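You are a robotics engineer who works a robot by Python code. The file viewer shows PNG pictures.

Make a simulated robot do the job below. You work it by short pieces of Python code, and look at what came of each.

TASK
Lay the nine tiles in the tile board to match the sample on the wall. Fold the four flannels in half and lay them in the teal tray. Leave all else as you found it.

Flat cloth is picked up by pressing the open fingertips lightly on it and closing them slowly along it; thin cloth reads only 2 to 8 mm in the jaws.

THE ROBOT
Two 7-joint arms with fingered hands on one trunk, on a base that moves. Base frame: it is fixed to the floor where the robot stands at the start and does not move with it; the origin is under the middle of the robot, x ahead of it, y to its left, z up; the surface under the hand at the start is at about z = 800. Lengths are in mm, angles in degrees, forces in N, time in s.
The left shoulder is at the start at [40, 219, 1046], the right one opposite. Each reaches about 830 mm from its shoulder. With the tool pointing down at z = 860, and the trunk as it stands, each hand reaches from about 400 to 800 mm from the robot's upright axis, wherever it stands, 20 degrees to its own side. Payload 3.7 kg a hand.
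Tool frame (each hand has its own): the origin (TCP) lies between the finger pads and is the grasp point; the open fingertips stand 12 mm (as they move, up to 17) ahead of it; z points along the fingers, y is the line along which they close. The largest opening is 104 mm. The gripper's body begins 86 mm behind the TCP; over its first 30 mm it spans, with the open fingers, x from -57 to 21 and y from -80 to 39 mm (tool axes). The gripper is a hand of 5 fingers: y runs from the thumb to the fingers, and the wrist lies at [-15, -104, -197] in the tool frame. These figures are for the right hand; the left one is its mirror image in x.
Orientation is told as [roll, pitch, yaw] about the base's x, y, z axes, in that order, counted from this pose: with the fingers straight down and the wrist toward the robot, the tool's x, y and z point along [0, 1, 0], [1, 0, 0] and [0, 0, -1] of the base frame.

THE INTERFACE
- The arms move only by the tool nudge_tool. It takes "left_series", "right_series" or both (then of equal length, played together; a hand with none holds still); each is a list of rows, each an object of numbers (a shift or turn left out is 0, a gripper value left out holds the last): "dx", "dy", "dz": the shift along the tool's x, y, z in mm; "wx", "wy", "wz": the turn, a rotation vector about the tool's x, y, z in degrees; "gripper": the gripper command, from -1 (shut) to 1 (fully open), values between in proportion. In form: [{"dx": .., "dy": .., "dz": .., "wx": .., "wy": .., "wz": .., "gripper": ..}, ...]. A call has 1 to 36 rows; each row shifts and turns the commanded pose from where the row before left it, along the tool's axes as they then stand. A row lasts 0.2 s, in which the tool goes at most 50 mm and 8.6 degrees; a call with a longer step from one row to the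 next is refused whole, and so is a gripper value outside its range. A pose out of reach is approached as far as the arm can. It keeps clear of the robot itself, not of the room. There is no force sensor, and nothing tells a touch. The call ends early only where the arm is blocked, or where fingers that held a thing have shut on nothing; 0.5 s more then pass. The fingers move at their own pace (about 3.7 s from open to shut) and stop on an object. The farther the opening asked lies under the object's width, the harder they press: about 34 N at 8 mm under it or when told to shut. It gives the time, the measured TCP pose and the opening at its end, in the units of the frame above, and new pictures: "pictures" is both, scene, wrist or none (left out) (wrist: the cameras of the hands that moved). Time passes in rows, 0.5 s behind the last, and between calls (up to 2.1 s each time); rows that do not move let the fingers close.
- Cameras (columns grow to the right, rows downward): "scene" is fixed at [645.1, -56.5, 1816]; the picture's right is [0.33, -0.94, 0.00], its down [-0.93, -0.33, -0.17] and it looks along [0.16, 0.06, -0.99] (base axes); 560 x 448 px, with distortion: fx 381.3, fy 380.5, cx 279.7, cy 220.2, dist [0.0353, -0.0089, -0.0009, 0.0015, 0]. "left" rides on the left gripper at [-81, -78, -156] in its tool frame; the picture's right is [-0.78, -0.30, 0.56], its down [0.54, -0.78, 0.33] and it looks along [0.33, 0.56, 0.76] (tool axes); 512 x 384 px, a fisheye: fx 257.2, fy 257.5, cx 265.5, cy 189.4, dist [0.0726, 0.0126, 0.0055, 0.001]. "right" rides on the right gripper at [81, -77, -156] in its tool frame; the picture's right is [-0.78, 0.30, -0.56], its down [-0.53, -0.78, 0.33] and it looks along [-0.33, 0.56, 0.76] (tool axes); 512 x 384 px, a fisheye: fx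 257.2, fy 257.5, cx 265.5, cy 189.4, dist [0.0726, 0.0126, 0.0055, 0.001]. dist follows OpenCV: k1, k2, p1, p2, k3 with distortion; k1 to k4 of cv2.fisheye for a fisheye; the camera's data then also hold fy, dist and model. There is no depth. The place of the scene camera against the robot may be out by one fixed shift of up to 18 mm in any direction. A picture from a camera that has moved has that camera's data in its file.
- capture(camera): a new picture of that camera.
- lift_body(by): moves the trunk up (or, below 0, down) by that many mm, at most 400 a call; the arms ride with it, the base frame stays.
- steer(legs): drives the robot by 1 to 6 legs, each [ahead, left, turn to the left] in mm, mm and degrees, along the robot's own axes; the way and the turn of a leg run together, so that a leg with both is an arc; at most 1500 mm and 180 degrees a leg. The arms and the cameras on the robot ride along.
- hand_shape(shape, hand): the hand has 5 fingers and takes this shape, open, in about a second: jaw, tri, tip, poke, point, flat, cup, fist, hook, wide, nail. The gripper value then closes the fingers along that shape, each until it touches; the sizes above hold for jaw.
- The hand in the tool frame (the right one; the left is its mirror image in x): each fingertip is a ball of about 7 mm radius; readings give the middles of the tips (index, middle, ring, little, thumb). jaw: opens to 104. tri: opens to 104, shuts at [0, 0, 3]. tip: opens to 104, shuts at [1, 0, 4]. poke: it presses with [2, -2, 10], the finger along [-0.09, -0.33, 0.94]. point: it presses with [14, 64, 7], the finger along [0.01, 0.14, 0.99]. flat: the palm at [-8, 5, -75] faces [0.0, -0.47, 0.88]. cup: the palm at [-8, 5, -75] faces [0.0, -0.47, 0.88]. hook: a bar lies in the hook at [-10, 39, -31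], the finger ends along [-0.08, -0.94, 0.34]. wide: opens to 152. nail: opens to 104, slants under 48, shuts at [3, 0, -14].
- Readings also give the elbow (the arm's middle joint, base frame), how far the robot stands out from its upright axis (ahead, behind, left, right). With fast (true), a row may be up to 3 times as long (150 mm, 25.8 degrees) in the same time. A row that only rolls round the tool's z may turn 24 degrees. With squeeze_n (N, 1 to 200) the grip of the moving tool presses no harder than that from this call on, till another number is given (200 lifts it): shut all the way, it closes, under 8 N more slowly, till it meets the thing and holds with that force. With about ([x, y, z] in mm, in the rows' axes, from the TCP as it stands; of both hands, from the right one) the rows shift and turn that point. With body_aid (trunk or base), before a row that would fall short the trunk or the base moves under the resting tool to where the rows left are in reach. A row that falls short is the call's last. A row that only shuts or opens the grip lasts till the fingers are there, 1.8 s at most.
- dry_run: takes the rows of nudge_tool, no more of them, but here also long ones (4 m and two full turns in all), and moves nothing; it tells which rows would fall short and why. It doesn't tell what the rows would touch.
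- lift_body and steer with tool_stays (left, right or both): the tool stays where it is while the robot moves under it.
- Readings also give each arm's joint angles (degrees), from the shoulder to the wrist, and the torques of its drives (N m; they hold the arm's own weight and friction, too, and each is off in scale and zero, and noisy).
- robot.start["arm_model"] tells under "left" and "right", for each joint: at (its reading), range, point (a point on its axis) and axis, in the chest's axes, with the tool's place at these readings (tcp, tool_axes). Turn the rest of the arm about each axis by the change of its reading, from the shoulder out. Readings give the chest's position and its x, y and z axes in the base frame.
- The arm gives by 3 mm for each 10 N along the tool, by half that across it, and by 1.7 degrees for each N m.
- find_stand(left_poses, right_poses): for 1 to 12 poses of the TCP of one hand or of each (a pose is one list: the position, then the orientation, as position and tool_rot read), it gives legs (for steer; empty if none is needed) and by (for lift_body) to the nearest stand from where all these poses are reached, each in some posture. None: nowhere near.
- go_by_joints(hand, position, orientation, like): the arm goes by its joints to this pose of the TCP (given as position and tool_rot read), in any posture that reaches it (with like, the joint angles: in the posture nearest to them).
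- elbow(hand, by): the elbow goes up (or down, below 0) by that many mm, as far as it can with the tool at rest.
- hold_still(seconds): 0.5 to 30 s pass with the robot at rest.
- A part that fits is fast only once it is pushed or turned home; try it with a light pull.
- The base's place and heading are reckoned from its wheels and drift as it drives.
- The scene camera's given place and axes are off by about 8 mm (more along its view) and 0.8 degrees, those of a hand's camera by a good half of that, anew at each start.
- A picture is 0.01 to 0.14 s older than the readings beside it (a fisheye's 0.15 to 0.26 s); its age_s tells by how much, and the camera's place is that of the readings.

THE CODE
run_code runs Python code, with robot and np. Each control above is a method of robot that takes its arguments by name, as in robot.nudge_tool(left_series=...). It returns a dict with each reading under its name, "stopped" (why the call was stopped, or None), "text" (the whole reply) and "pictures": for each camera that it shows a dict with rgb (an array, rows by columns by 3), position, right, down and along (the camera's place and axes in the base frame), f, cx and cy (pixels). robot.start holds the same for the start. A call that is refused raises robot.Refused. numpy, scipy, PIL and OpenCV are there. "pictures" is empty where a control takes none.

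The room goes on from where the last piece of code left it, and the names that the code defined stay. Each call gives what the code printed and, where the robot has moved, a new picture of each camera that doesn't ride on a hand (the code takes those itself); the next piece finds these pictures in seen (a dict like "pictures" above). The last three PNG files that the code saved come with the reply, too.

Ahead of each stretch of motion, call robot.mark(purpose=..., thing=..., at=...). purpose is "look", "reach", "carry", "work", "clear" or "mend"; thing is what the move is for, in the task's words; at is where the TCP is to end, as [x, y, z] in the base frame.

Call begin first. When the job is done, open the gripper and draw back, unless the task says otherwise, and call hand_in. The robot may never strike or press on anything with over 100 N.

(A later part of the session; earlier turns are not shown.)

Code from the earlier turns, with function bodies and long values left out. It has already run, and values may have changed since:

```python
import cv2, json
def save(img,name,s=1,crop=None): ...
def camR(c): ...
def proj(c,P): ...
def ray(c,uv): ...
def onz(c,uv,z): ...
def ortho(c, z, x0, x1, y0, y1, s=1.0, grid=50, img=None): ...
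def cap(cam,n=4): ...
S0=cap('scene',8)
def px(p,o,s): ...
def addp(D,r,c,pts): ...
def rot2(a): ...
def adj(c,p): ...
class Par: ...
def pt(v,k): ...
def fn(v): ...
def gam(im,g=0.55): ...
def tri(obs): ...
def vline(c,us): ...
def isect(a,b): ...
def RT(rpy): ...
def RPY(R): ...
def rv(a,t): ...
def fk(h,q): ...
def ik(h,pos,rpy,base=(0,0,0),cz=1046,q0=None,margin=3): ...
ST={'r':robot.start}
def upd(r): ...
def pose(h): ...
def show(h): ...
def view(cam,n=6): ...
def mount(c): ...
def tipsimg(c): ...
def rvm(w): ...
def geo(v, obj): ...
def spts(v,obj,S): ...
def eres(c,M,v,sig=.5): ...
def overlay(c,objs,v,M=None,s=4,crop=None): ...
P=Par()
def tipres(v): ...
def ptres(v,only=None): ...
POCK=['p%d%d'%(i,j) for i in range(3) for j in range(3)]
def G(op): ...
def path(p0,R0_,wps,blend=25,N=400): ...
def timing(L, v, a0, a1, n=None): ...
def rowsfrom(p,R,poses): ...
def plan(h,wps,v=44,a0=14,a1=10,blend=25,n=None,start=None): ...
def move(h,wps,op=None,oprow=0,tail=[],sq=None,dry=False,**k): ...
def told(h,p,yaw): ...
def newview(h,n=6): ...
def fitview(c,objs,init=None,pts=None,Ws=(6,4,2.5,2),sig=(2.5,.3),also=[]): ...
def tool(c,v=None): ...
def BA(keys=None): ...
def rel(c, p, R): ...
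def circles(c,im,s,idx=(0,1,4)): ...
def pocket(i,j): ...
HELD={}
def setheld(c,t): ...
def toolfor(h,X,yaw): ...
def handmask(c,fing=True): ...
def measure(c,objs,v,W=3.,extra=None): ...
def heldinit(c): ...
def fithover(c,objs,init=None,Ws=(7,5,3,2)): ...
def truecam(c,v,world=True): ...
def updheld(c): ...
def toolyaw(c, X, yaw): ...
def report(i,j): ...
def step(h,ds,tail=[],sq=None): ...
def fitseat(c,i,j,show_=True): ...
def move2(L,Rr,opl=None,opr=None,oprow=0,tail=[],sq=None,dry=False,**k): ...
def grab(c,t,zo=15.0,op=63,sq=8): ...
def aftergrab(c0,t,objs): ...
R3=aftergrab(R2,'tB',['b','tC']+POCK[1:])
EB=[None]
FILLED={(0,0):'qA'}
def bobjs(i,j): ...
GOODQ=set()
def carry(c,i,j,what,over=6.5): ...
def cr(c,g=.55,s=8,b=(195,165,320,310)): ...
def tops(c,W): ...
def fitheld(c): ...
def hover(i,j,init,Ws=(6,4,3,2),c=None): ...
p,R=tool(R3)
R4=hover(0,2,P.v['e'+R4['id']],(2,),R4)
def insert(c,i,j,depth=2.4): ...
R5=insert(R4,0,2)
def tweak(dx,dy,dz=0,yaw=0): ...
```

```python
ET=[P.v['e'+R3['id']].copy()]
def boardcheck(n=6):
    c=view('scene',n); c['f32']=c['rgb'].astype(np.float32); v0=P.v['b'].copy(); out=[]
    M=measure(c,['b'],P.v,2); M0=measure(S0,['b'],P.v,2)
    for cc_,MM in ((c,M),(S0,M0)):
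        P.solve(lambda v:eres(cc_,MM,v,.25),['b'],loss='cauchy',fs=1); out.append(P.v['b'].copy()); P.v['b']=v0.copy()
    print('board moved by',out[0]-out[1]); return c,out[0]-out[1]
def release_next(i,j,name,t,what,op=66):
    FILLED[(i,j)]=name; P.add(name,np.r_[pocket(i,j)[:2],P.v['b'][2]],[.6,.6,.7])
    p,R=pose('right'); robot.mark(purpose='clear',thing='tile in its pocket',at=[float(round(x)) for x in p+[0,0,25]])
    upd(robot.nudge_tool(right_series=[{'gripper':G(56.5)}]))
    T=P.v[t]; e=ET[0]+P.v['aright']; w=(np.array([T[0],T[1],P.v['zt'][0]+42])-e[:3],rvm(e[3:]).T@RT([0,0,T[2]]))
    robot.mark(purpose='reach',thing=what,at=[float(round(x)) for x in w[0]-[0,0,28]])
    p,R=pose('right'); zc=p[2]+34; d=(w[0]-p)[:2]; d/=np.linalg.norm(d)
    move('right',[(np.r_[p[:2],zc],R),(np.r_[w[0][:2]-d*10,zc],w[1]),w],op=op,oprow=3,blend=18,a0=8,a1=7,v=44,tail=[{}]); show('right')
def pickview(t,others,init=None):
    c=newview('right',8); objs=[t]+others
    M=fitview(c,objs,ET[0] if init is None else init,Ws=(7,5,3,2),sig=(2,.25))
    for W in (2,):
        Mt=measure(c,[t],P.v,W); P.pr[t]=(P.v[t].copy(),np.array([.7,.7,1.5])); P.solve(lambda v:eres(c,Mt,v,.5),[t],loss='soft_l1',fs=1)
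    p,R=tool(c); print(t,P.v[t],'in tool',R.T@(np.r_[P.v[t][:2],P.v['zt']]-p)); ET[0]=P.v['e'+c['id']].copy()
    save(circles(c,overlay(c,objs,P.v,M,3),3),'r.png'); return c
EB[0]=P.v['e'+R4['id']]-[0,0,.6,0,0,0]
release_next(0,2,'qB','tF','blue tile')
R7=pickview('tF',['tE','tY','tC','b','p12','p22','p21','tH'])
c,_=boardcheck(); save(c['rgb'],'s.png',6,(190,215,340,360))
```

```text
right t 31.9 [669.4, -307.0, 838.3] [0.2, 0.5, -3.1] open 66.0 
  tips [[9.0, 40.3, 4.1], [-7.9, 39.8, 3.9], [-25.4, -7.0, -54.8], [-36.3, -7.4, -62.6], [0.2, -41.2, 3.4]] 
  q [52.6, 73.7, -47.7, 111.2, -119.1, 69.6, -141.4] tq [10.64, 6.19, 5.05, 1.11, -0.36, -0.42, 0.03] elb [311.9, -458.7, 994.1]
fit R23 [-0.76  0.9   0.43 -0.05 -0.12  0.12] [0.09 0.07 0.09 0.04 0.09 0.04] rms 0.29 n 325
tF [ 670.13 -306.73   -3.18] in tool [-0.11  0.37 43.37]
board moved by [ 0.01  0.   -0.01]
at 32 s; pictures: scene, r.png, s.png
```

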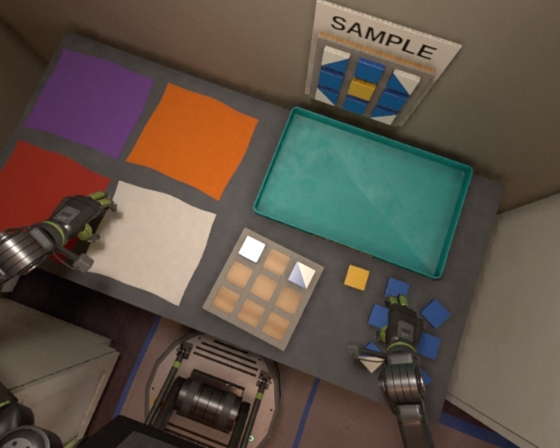

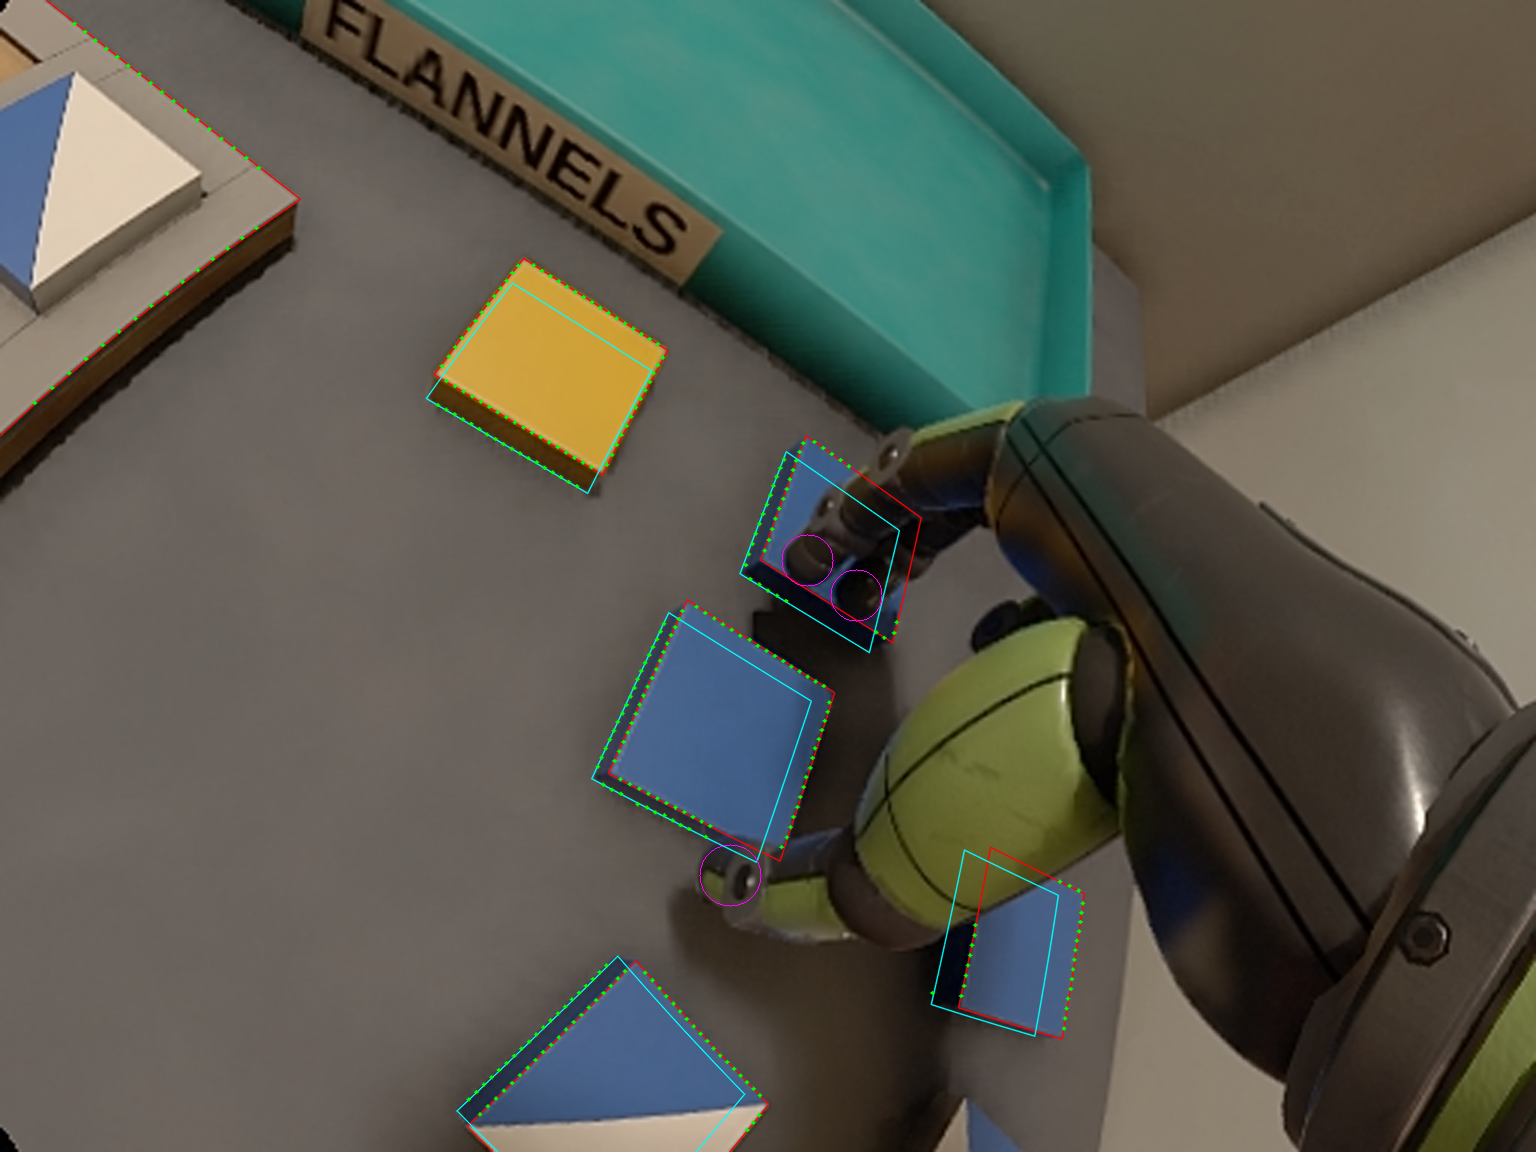

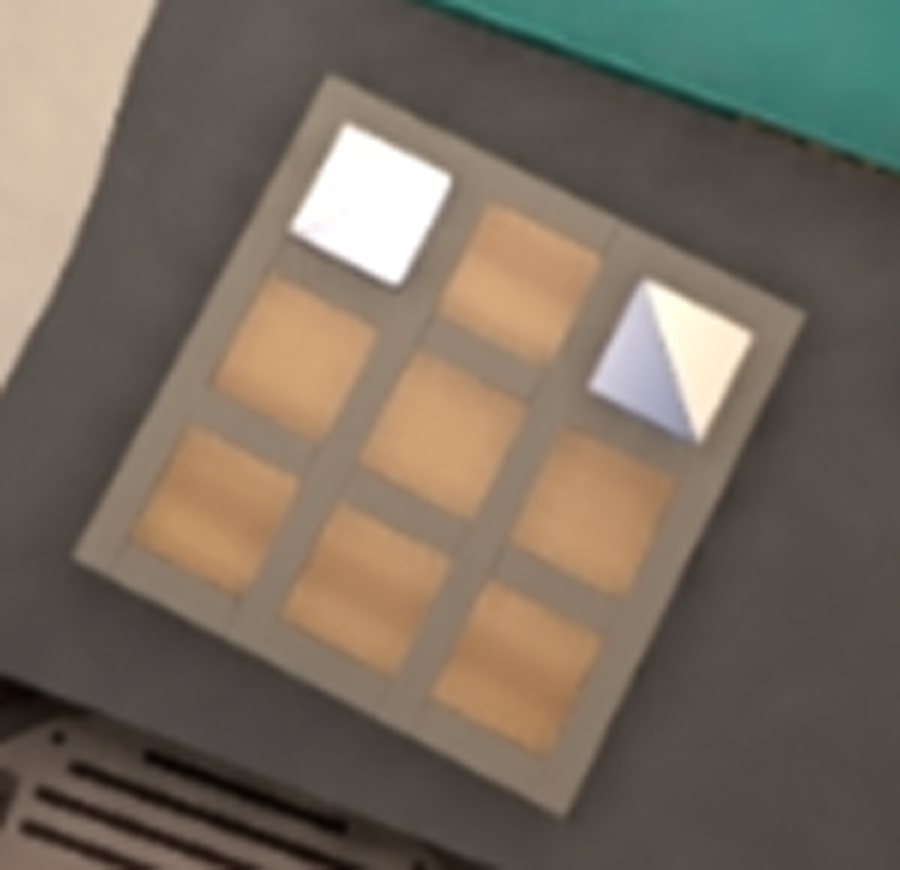

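```python
def grab(c,t,zo=14.6,op=62,sq=8):
    T=P.v[t]; w=rel(c,[T[0],T[1],P.v['zt'][0]+zo],RT([0,0,T[2]]))
    move('right',[w],op=op,oprow=0,v=14,a0=9,a1=3.5,tail=[{'gripper':-1}],sq=sq); r=ST['r']; print('grip',r['right_position'],'aim',w[0],'open',r['right_opening'],r['right_joint torques'])
    return 43<r['right_opening']<52
def carry(c,i,j,what,over=6.5):
    X=pocket(i,j)+[0,0,over]
    p0,R0_=tool(c); tR=rvm([0,0,(P.v['b'][2]-P.v['h'][5])])@R0_; tR=RT([0,0,RPY(tR)[2]]); tp=X-tR@HELD['right'][0]
    e=EB[0]+P.v['aright']; w=(tp-e[:3],rvm(e[3:]).T@tR)
    robot.mark(purpose='carry',thing=what,at=[float(round(x)) for x in w[0]-[0,0,9]])
    p,R=pose('right'); zc=w[0][2]+24
    d=(w[0]-p)[:2]; d/=np.linalg.norm(d)
    move('right',[(np.r_[p[:2]+d*3,zc],R),(np.r_[w[0][:2]-d*2,zc],w[1]),w],blend=20,a0=8,a1=5,v=44,tail=[{}]); show('right'); print('aim',w[0],RPY(w[1]))
def aftergrab(c0,t,objs):
    c=newview('right',8); k='e'+c['id']; P.add(k,P.v['e'+c0['id']],[1]*3+[.25]*3)
    for W in (3,2):
        M=measure(c,objs,P.v,W); P.solve(lambda v:eres(c,M,v,.5),[k],loss='soft_l1',fs=1)
    P.add('h',np.r_[P.v[t][:2],P.v['zt'],0,0,P.v[t][2]],[3,3,.3,.2,.2,3])
    for W in (4,3,2):
        Mh=tops(c,W); P.solve(lambda v:eres(c,Mh,v,.4),['h'],loss='soft_l1',fs=1)
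    updheld(c); print('err',P.v[k],'tile',P.v['h'],'in tool',HELD['right'][0],'rms',np.std(eres(c,Mh,P.v,1)).round(2),len(Mh[0][1]))
    save(circles(c,overlay(c,['h'],P.v,Mh,5),5),'g.png',1,(950,780,1650,1600)); return c
assert grab(R7,'tF'); R8=aftergrab(R7,'tF',['tE','tY','tC','b'])
carry(R8,0,1,'blue tile to the far middle pocket'); R9=hover(0,1,EB[0])
```

```text
grip [669.8, -306.3, 809.3] aim [ 669.51 -306.97  809.53] open 45.3 [10.37, 7.05, 5.32, 1.53, -0.35, -0.36, 0.08]
err [-0.75 -0.81 -1.16  0.09 -0.33  0.2 ] tile [ 670.35 -306.97  797.06    0.      0.6    -3.22] in tool [ 0.72  0.04 13.2 ] rms 0.16 34
right t 38.0 [708.5, -12.9, 832.6] [-0.1, 0.3, -6.4] open 45.3 
  tips [[8.6, 29.4, 4.4], [-8.7, 29.4, 3.8], [-24.2, -4.1, -65.7], [-36.6, -6.5, -70.4], [0.1, -32.5, 3.0]] 
  q [71.0, 26.2, -69.1, 104.2, -140.4, 96.3, -107.8] tq [15.98, 1.15, 5.03, 2.13, -0.63, -0.09, 0.07] elb [500.9, -281.9, 957.9]
aim [710.21 -13.9  832.01] [ 0.06  0.37 -6.78]
view err [ 0.32  1.29 -1.04 -0.04  0.04  0.05] [0.1  0.08 0.1 ] rms 0.2 239 | tile rms 0.13 34 in tool [ 0.5  -0.46 13.82] was [ 0.72  0.04 13.2 ]
tile - pocket (board axes) [-2.03  0.83] over rim 7.15 yaw 0.3 tilt [0.05 1.12]
at 38 s; pictures: scene, g.png, r.png
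```

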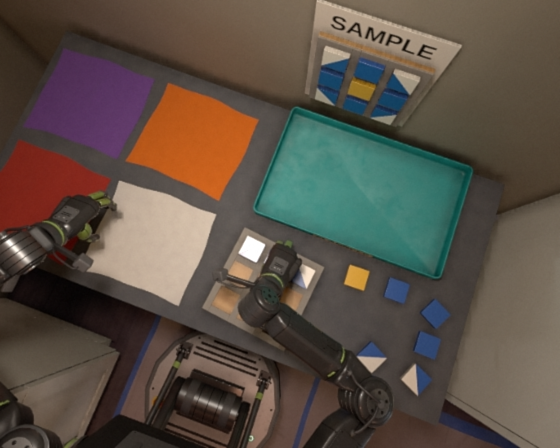

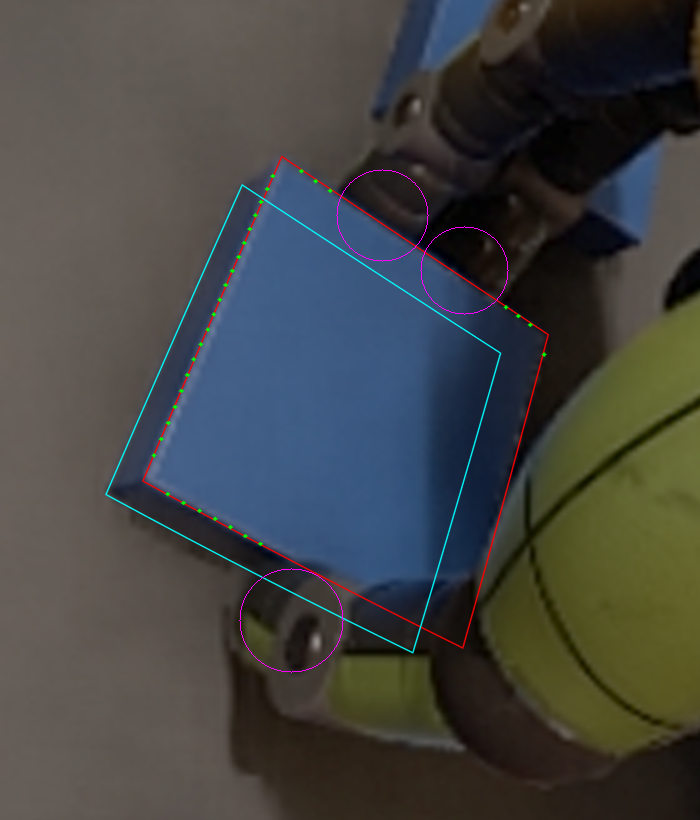

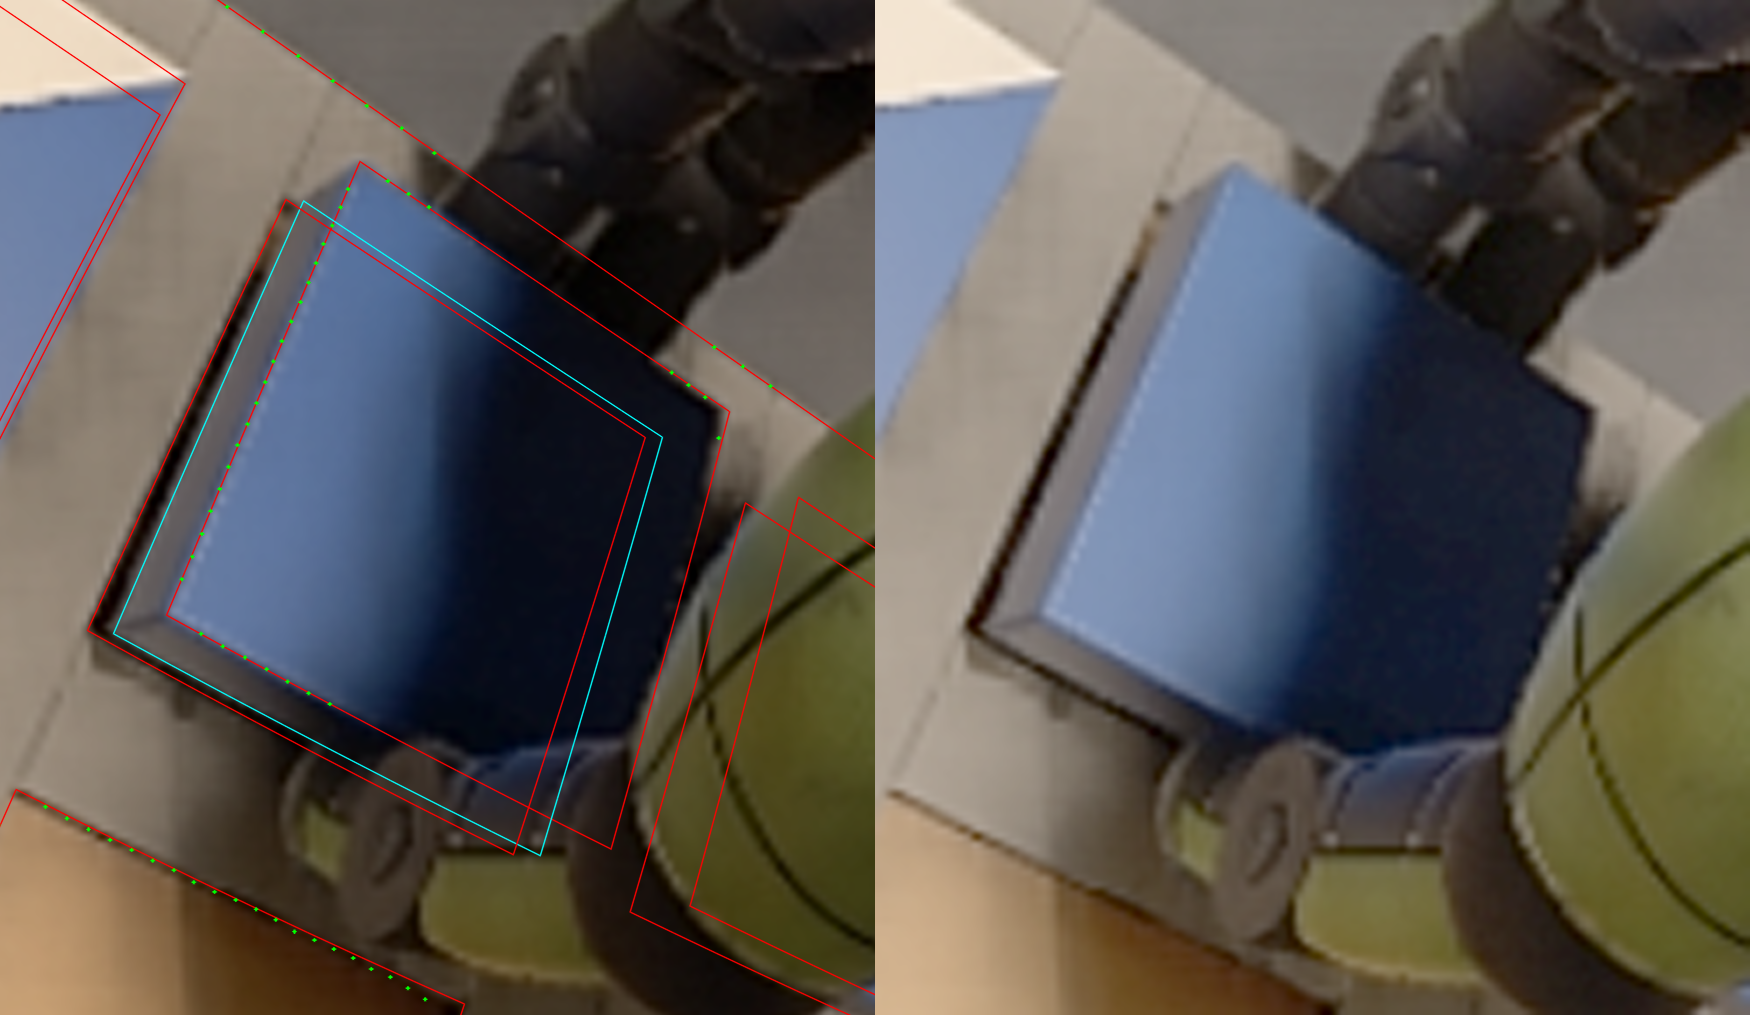

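```python
BIAS=np.array([-.25,-.3])
def insert(c,i,j):
    updheld(c); depth=float(np.clip(HELD['right'][0][2]-13.2,.3,2.5))
    d=pocket(i,j)+np.r_[rot2(P.v['b'][2])@BIAS,0]-P.v['h'][:3]; dy=(P.v['b'][2]-P.v['h'][5]+45)%90-45; p,R=pose('right'); dz=d[2]-depth
    Rz=rvm([0,0,dy if abs(dy)>.3 else 0]); EB[0]=P.v['e'+c['id']].copy()
    ps=[(p+[d[0]*a,d[1]*a,dz*b],Rz@R) for a,b in [(.8,.2),(1,.5),(1,.78),(1,1),(1,1)]]
    upd(robot.nudge_tool(right_series=rowsfrom(p,R,ps))); show('right'); print('aim',ps[-1][0],'depth',depth)
    return hover(i,j,P.v['e'+c['id']],(3,2))
R10=insert(R9,0,1)
```

```text
right t 39.1 [710.1, -14.6, 825.6] [-0.1, 0.2, -6.4] open 45.3 
  tips [[8.6, 29.4, 4.4], [-8.7, 29.4, 3.8], [-24.2, -4.1, -65.7], [-36.6, -6.5, -70.4], [0.1, -32.5, 3.0]] 
  q [70.4, 26.6, -69.6, 104.0, -141.0, 95.2, -107.7] tq [14.94, 1.31, 4.25, 1.82, -0.64, -0.1, 0.04] elb [499.0, -284.1, 955.0]
aim [710.13 -14.24 824.83] depth 0.6151718068952263
view err [ 0.1   1.26 -0.5  -0.09  0.06 -0.  ] [0.09 0.07 0.1 ] rms 0.24 265 | tile rms 0.1 34 in tool [ 0.46 -0.65 14.  ] was [ 0.5  -0.46 13.82]
tile - pocket (board axes) [-0.62 -0.77] over rim 0.51 yaw 0.34 tilt [0.14 1.1 ]
at 39 s; pictures: scene, r.png
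```

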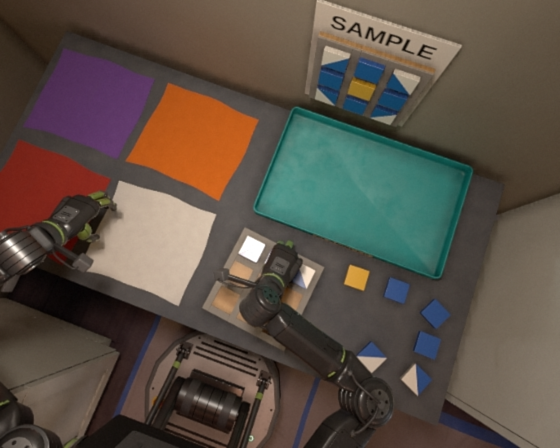

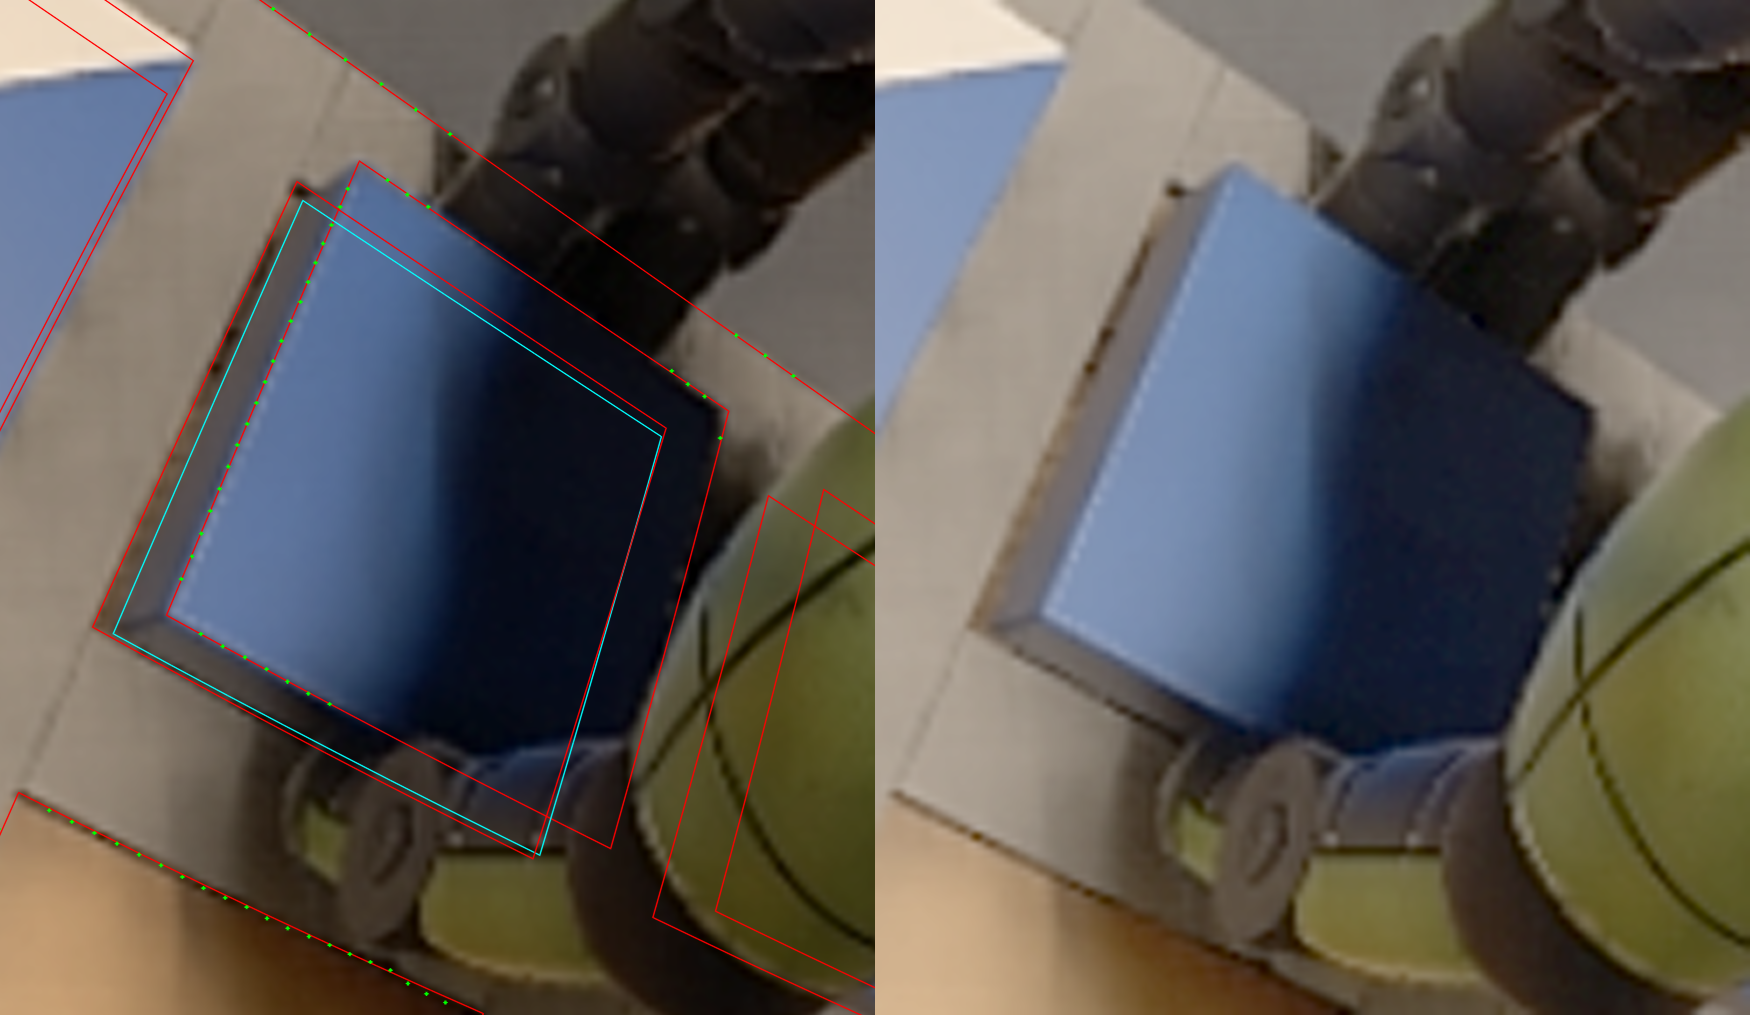

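```python
BIAS=np.array([0.,-.05])
def release_next(i,j,name,t,what,op=66,tw=None):
    FILLED[(i,j)]=name; P.add(name,np.r_[pocket(i,j)[:2],P.v['b'][2]],[.6,.6,.7])
    p,R=pose('right'); rows=[]
    if tw is not None: rows=rowsfrom(p,R,[(p+np.r_[rot2(P.v['b'][2])@tw[:2],tw[2]],R)])+[{}]
    upd(robot.nudge_tool(right_series=rows+[{'gripper':G(56.5)}]))
    if t is None: return
    T=P.v[t]; e=ET[0]+P.v['aright']; w=(np.array([T[0],T[1],P.v['zt'][0]+42])-e[:3],rvm(e[3:]).T@RT([0,0,T[2]]))
    robot.mark(purpose='reach',thing=what,at=[float(round(x)) for x in w[0]-[0,0,28]])
    p,R=pose('right'); zc=p[2]+34; d=(w[0]-p)[:2]; d/=np.linalg.norm(d)
    move('right',[(np.r_[p[:2],zc],R),(np.r_[w[0][:2]-d*10,zc],w[1]),w],op=op,oprow=3,blend=18,a0=8,a1=7,v=44,tail=[{}]); show('right')
release_next(0,1,'qF','tG','turned blue tile',tw=[.45,.65,-1.0])
R11=pickview('tG',['tE','tY','tH','tC','tD'])
```

```text
right t 44.3 [722.3, -432.6, 833.8] [-0.2, 0.5, -28.8] open 68.1 
  tips [[8.8, 40.2, 4.1], [-9.2, 40.2, 3.7], [-24.8, -7.2, -55.9], [-36.4, -9.1, -62.1], [-0.3, -41.2, 2.8]] 
  q [63.7, 69.9, -57.5, 87.9, -125.0, 71.1, -133.6] tq [11.73, 5.41, 5.06, 1.66, -0.45, -0.26, 0.11] elb [338.1, -451.0, 999.9]
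fit R27 [-1.73 -1.98  1.38  0.29 -0.8   0.13] [0.09 0.1  0.14 0.12 0.12 0.04] rms 0.27 n 249
tG [ 724.6  -432.07  -28.69] in tool [ 3.73  0.75 39.87]
at 44 s; pictures: scene, r.png
```

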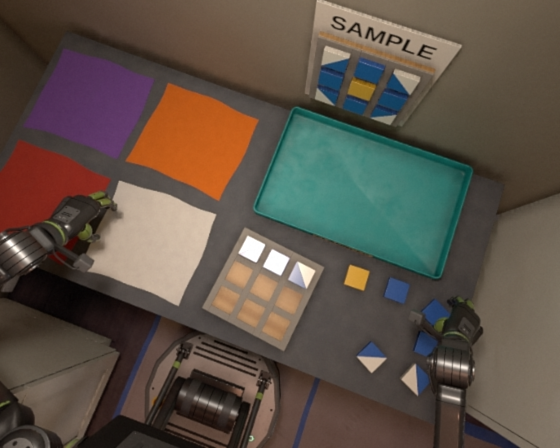

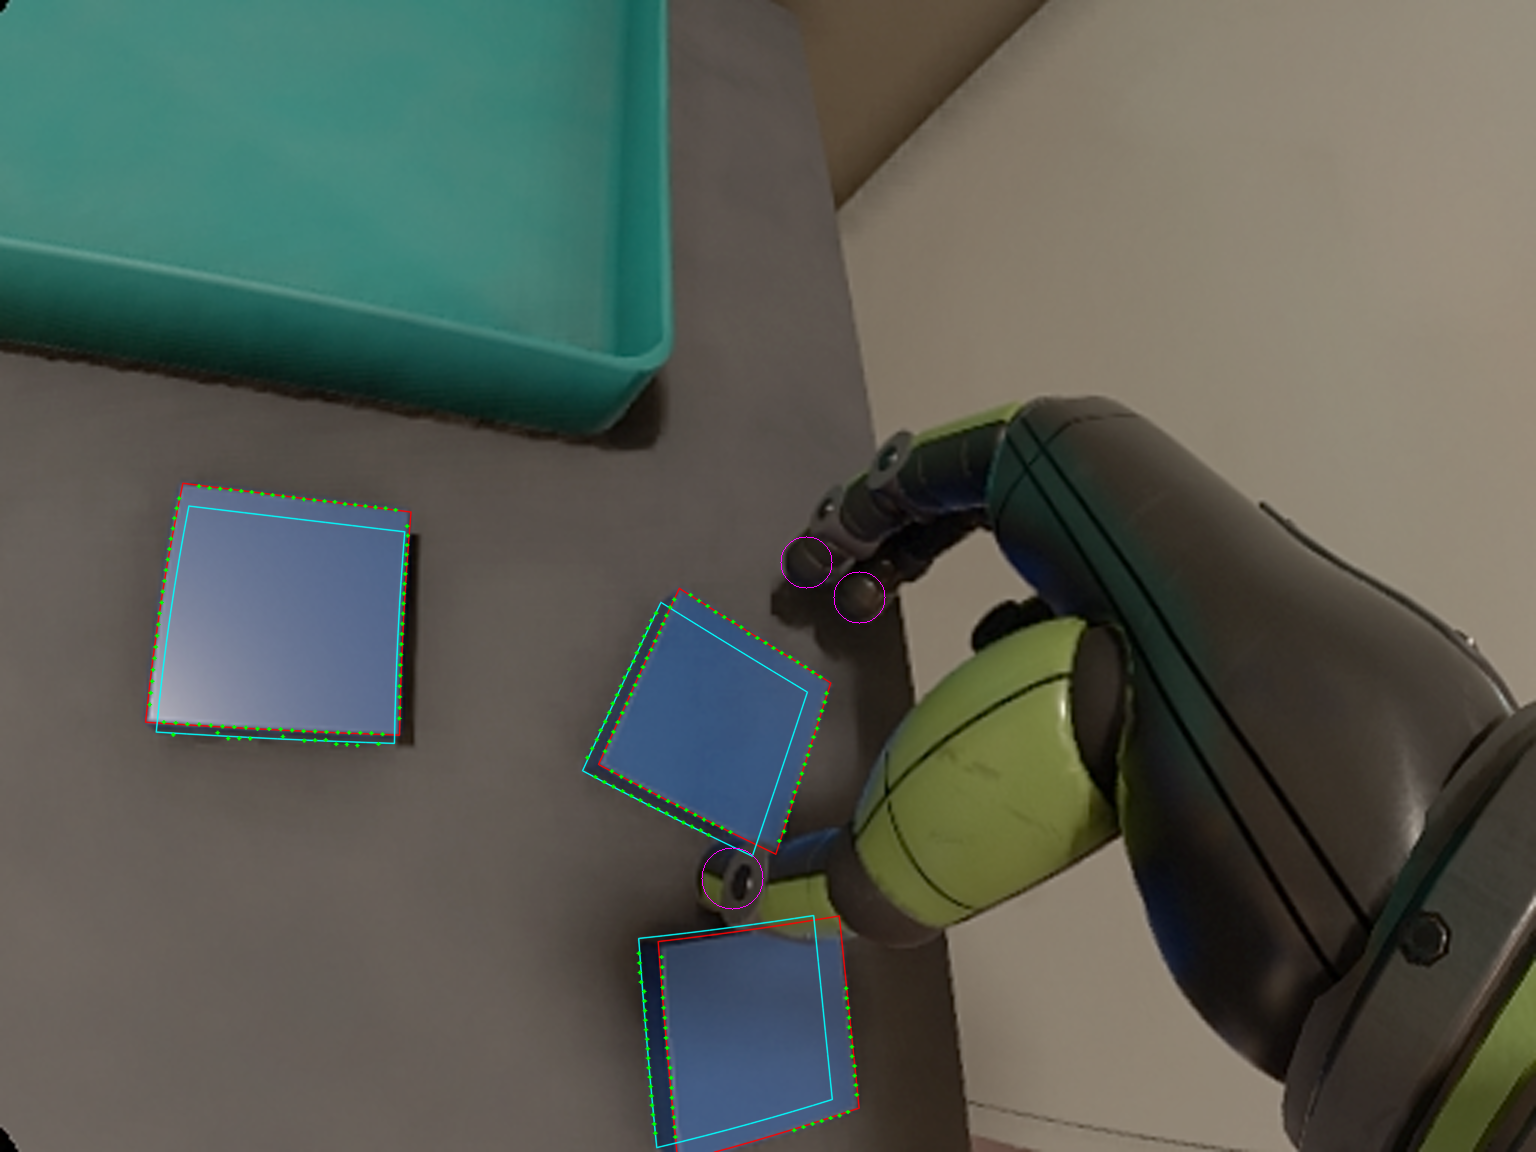

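```python
def pickview(t,others,init=None,c=None):
    c=c or newview('right',8); objs=[t]+others; k='e'+c['id']
    P.add(k,ET[0] if init is None else init,[2,2,1,.1,.1,.2],[0,0,-1.3,0,0,0])
    for o in objs:
        if o[0]=='t': P.pr[o]=(P.v[o].copy(),np.array([.6,.6,1.]))
    for W in (7,5,3,2):
        M=measure(c,objs,P.v,W); P.solve(lambda v:eres(c,M,v,1.5 if W<4 else .7),[k]+([o for o in objs if o[0]=='t'] if W<4 else []),loss='soft_l1',fs=1)
    p,R=tool(c); print('err',P.v[k],'rms',np.std(eres(c,M,P.v,1)).round(2),t,P.v[t],'in tool',R.T@(np.r_[P.v[t][:2],P.v['zt']]-p)); ET[0]=P.v[k].copy()
    save(circles(c,overlay(c,objs,P.v,M,2),2),'p.png'); return c
R11=pickview('tG',['tE','tH'],P.v['e'+R11['id']],R11)
assert grab(R11,'tG',zo=15.3); R12=aftergrab(R11,'tG',['tE','tH'])
carry(R12,1,2,'blue tile to the middle right pocket'); R13=hover(1,2,EB[0])
```

```text
err [-0.98 -1.64  1.55  0.03 -0.02 -0.02] rms 0.23 tG [ 724.93 -431.94  -28.69] in tool [ 3.76  0.86 39.99]
grip [724.8, -428.4, 809.6] aim [ 724.58 -429.66  809.09] open 45.3 [12.21, 6.41, 5.2, 1.56, -0.34, -0.3, 0.1]
err [-1.42  0.23  1.68  0.2  -0.62 -0.02] tile [ 723.87 -432.12  797.55    0.02   -0.04  -28.87] in tool [-3.34  0.96 15.82] rms 0.1 31
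right t 51.4 [627.0, -73.5, 834.0] [0.1, 0.1, -6.8] open 45.3 
  tips [[9.9, 28.1, 4.3], [-8.2, 28.1, 4.2], [-24.6, -4.3, -65.3], [-36.5, -5.0, -70.0], [0.9, -33.4, 2.8]] 
  q [67.1, 40.9, -67.0, 126.7, -137.4, 101.3, -101.5] tq [12.96, 2.07, 4.68, 1.91, -0.65, 0.01, 0.13] elb [456.7, -352.9, 955.0]
aim [629.78 -71.94 833.95] [-0.    0.27 -7.15]
view err [ 0.41  1.93 -1.68  0.01  0.03  0.01] [0.07 0.06 0.1 ] rms 0.28 427 | tile rms 0.12 31 in tool [-2.75 -0.27 16.01] was [-3.34  0.96 15.82]
tile - pocket (board axes) [-3.72 -0.6 ] over rim 5.71 yaw -0.04 tilt [0.03 0.22]
at 51 s; pictures: scene, p.png, g.png, r.png
```

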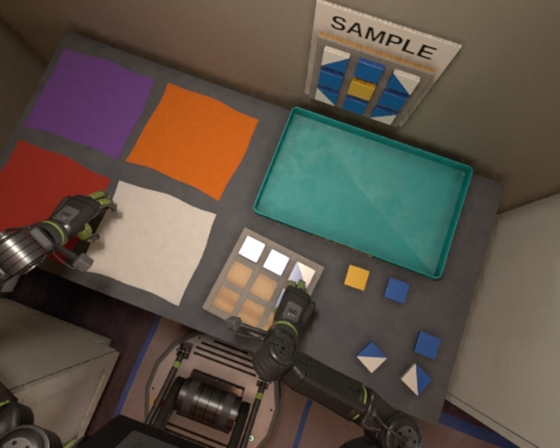

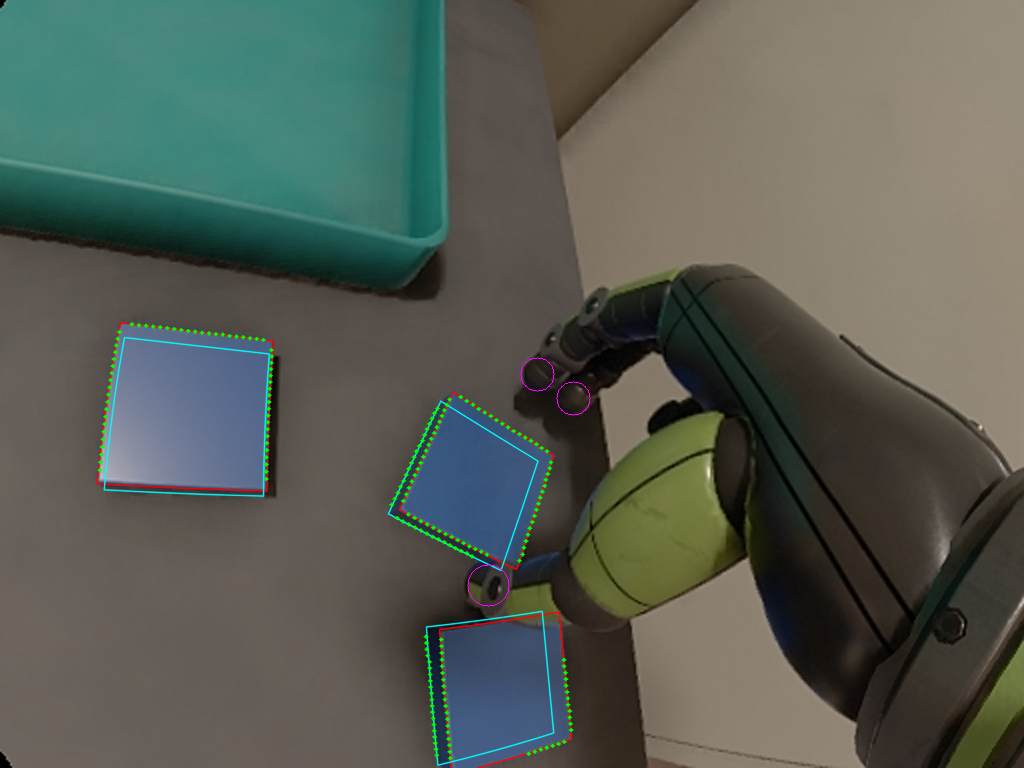

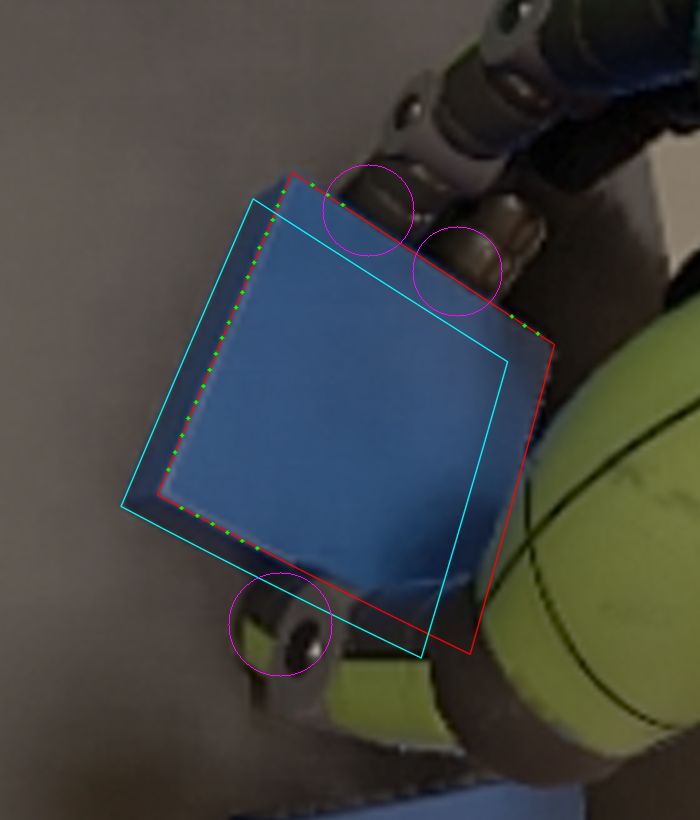

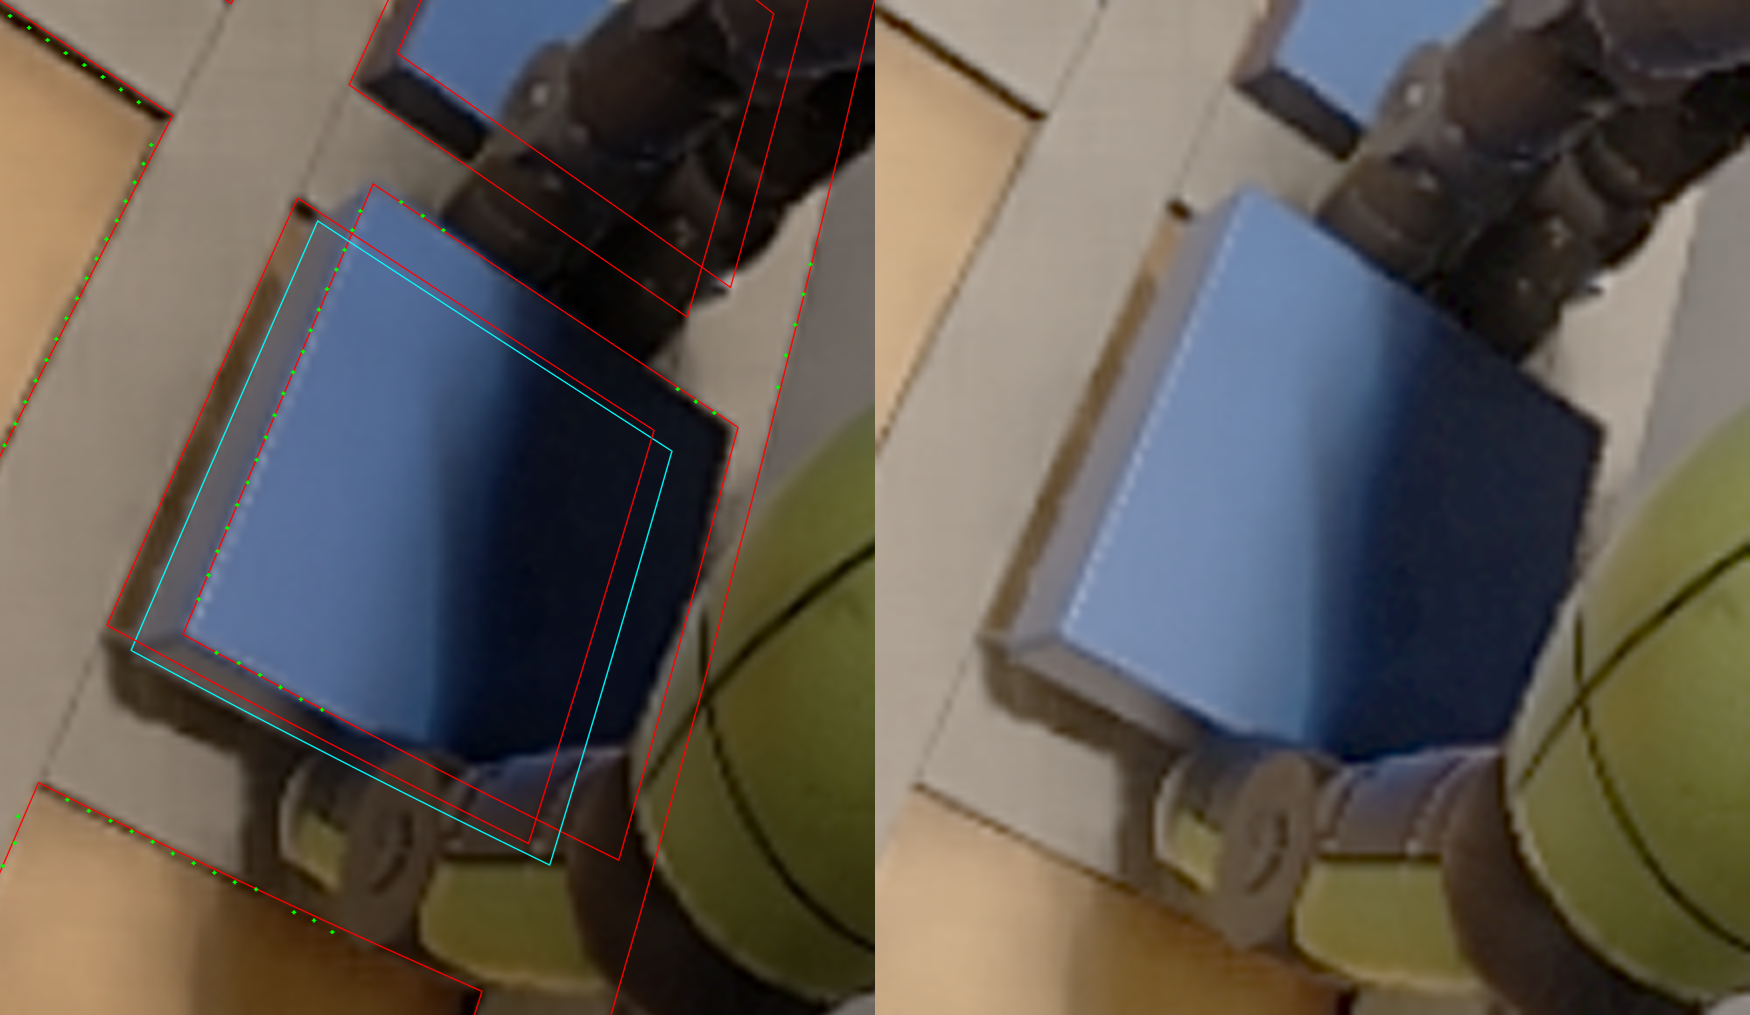

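```python
_hm=handmask
def alltops(c,W):
    global handmask
    def hm(c,fing=True):
        m=np.zeros(c['rgb'].shape[:2],np.uint8); cv2.fillPoly(m,[np.array([(238,262),(262,266),(285,264),(292,244),(320,220),(330,320),(230,320)],np.int32)],1); return m
    handmask=hm
    try: M=measure(c,['h'],P.v,W)
    finally: handmask=_hm
    return [(o,S[S[:,2]==0],U[S[:,2]==0],N[S[:,2]==0],Wt[S[:,2]==0]) for o,S,U,N,Wt in M]
def freez(c,a0):
    p,R=tool(c); P.add('h',np.r_[p+R@np.array(a0),0,0,RPY(R)[2]],[3,3,3,.3,.3,3])
    for W in (3,2,2):
        Mh=alltops(c,W); P.solve(lambda v:eres(c,Mh,v,.25),['h'],loss='soft_l1',fs=1)
    print(c['id'],R.T@(P.v['h'][:3]-p),P.sd['h'][:3],np.bincount(Mh[0][1][:,0].astype(int)),np.std(eres(c,Mh,P.v,1)).round(2))
for c,a in [(R3,[-.6,.1,15.5]),(R4,[-.6,.1,15.5]),(R8,[.5,-.4,13.8]),(R9,[.5,-.4,13.8]),(R10,[.5,-.4,13.8]),(R12,[-2.8,-.2,16]),(R13,[-2.8,-.2,16])]: freez(c,a)
report(1,2)
```

```text
R18 [-0.77  0.34 15.92] [0.3  0.19 0.47] [17  5  5 20] 0.42
R20 [-0.71  0.12 15.64] [0.28 0.26 0.51] [18  4  5 19] 0.43
R24 [ 0.35  0.55 14.14] [0.32 0.25 0.53] [18  5  5 20] 0.17
R25 [ 0.    0.56 15.51] [0.24 0.24 0.43] [17  5  5 20] 0.21
R26 [ 0.11 -0.17 14.81] [0.34 0.29 0.59] [16  4  5 20] 0.25
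R28 [-3.04  0.45 14.88] [0.18 0.33 0.5 ] [18  3  4 20] 0.11
R29 [-2.73 -0.11 16.29] [0.26 0.27 0.48] [16  3  4 19] 0.15
tile - pocket (board axes) [-3.55 -0.59] over rim 5.44 yaw 0.07 tilt [0.31 0.14]
at 51 s; pictures: none, as the robot has not moved
```

```python
def insert(c,i,j,depth=None,bias=(0,0)):
    updheld(c); depth=float(np.clip(HELD['right'][0][2]-13.6,.3,2.0)) if depth is None else depth
    d=pocket(i,j)+np.r_[rot2(P.v['b'][2])@(BIAS+bias),0]-P.v['h'][:3]; dy=(P.v['b'][2]-P.v['h'][5]+45)%90-45; p,R=pose('right'); dz=d[2]-depth
    Rz=rvm([0,0,dy if abs(dy)>.3 else 0]); EB[0]=P.v['e'+c['id']].copy()
    ps=[(p+[d[0]*a,d[1]*a,dz*b],Rz@R) for a,b in [(.8,.15),(1,.42),(1,.72),(1,1),(1,1)]]
    upd(robot.nudge_tool(right_series=rowsfrom(p,R,ps))); r=ST['r']; print(r['right_position'],r['right_joint torques'],'aim',ps[-1][0],'depth',depth)
    return hover(i,j,P.v['e'+c['id']],(3,2))
HELD['right']=(np.array([-2.75,-.27,15.4]),HELD['right'][1]); fitheld(R13); report(1,2)
R14=insert(R13,1,2,depth=1.5)
```

```text
tile - pocket (board axes) [-3.91 -0.49] over rim 6.05 yaw -0.09 tilt [0.01 0.38]
[631.3, -73.0, 826.0] [13.25, 2.29, 4.42, 1.83, -0.68, -0.05, 0.08] aim [630.93 -73.55 826.45] depth 1.5
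view err [-0.34  0.95 -1.33 -0.09  0.05 -0.04] [0.06 0.05 0.1 ] rms 0.26 411 | tile rms 0.1 31 in tool [-2.83 -0.3  15.61] was [-2.63 -0.46 15.68]
tile - pocket (board axes) [-0.16 -0.75] over rim -1.54 yaw -0.1 tilt [0.1  0.44]
at 53 s; pictures: scene, r.png
```

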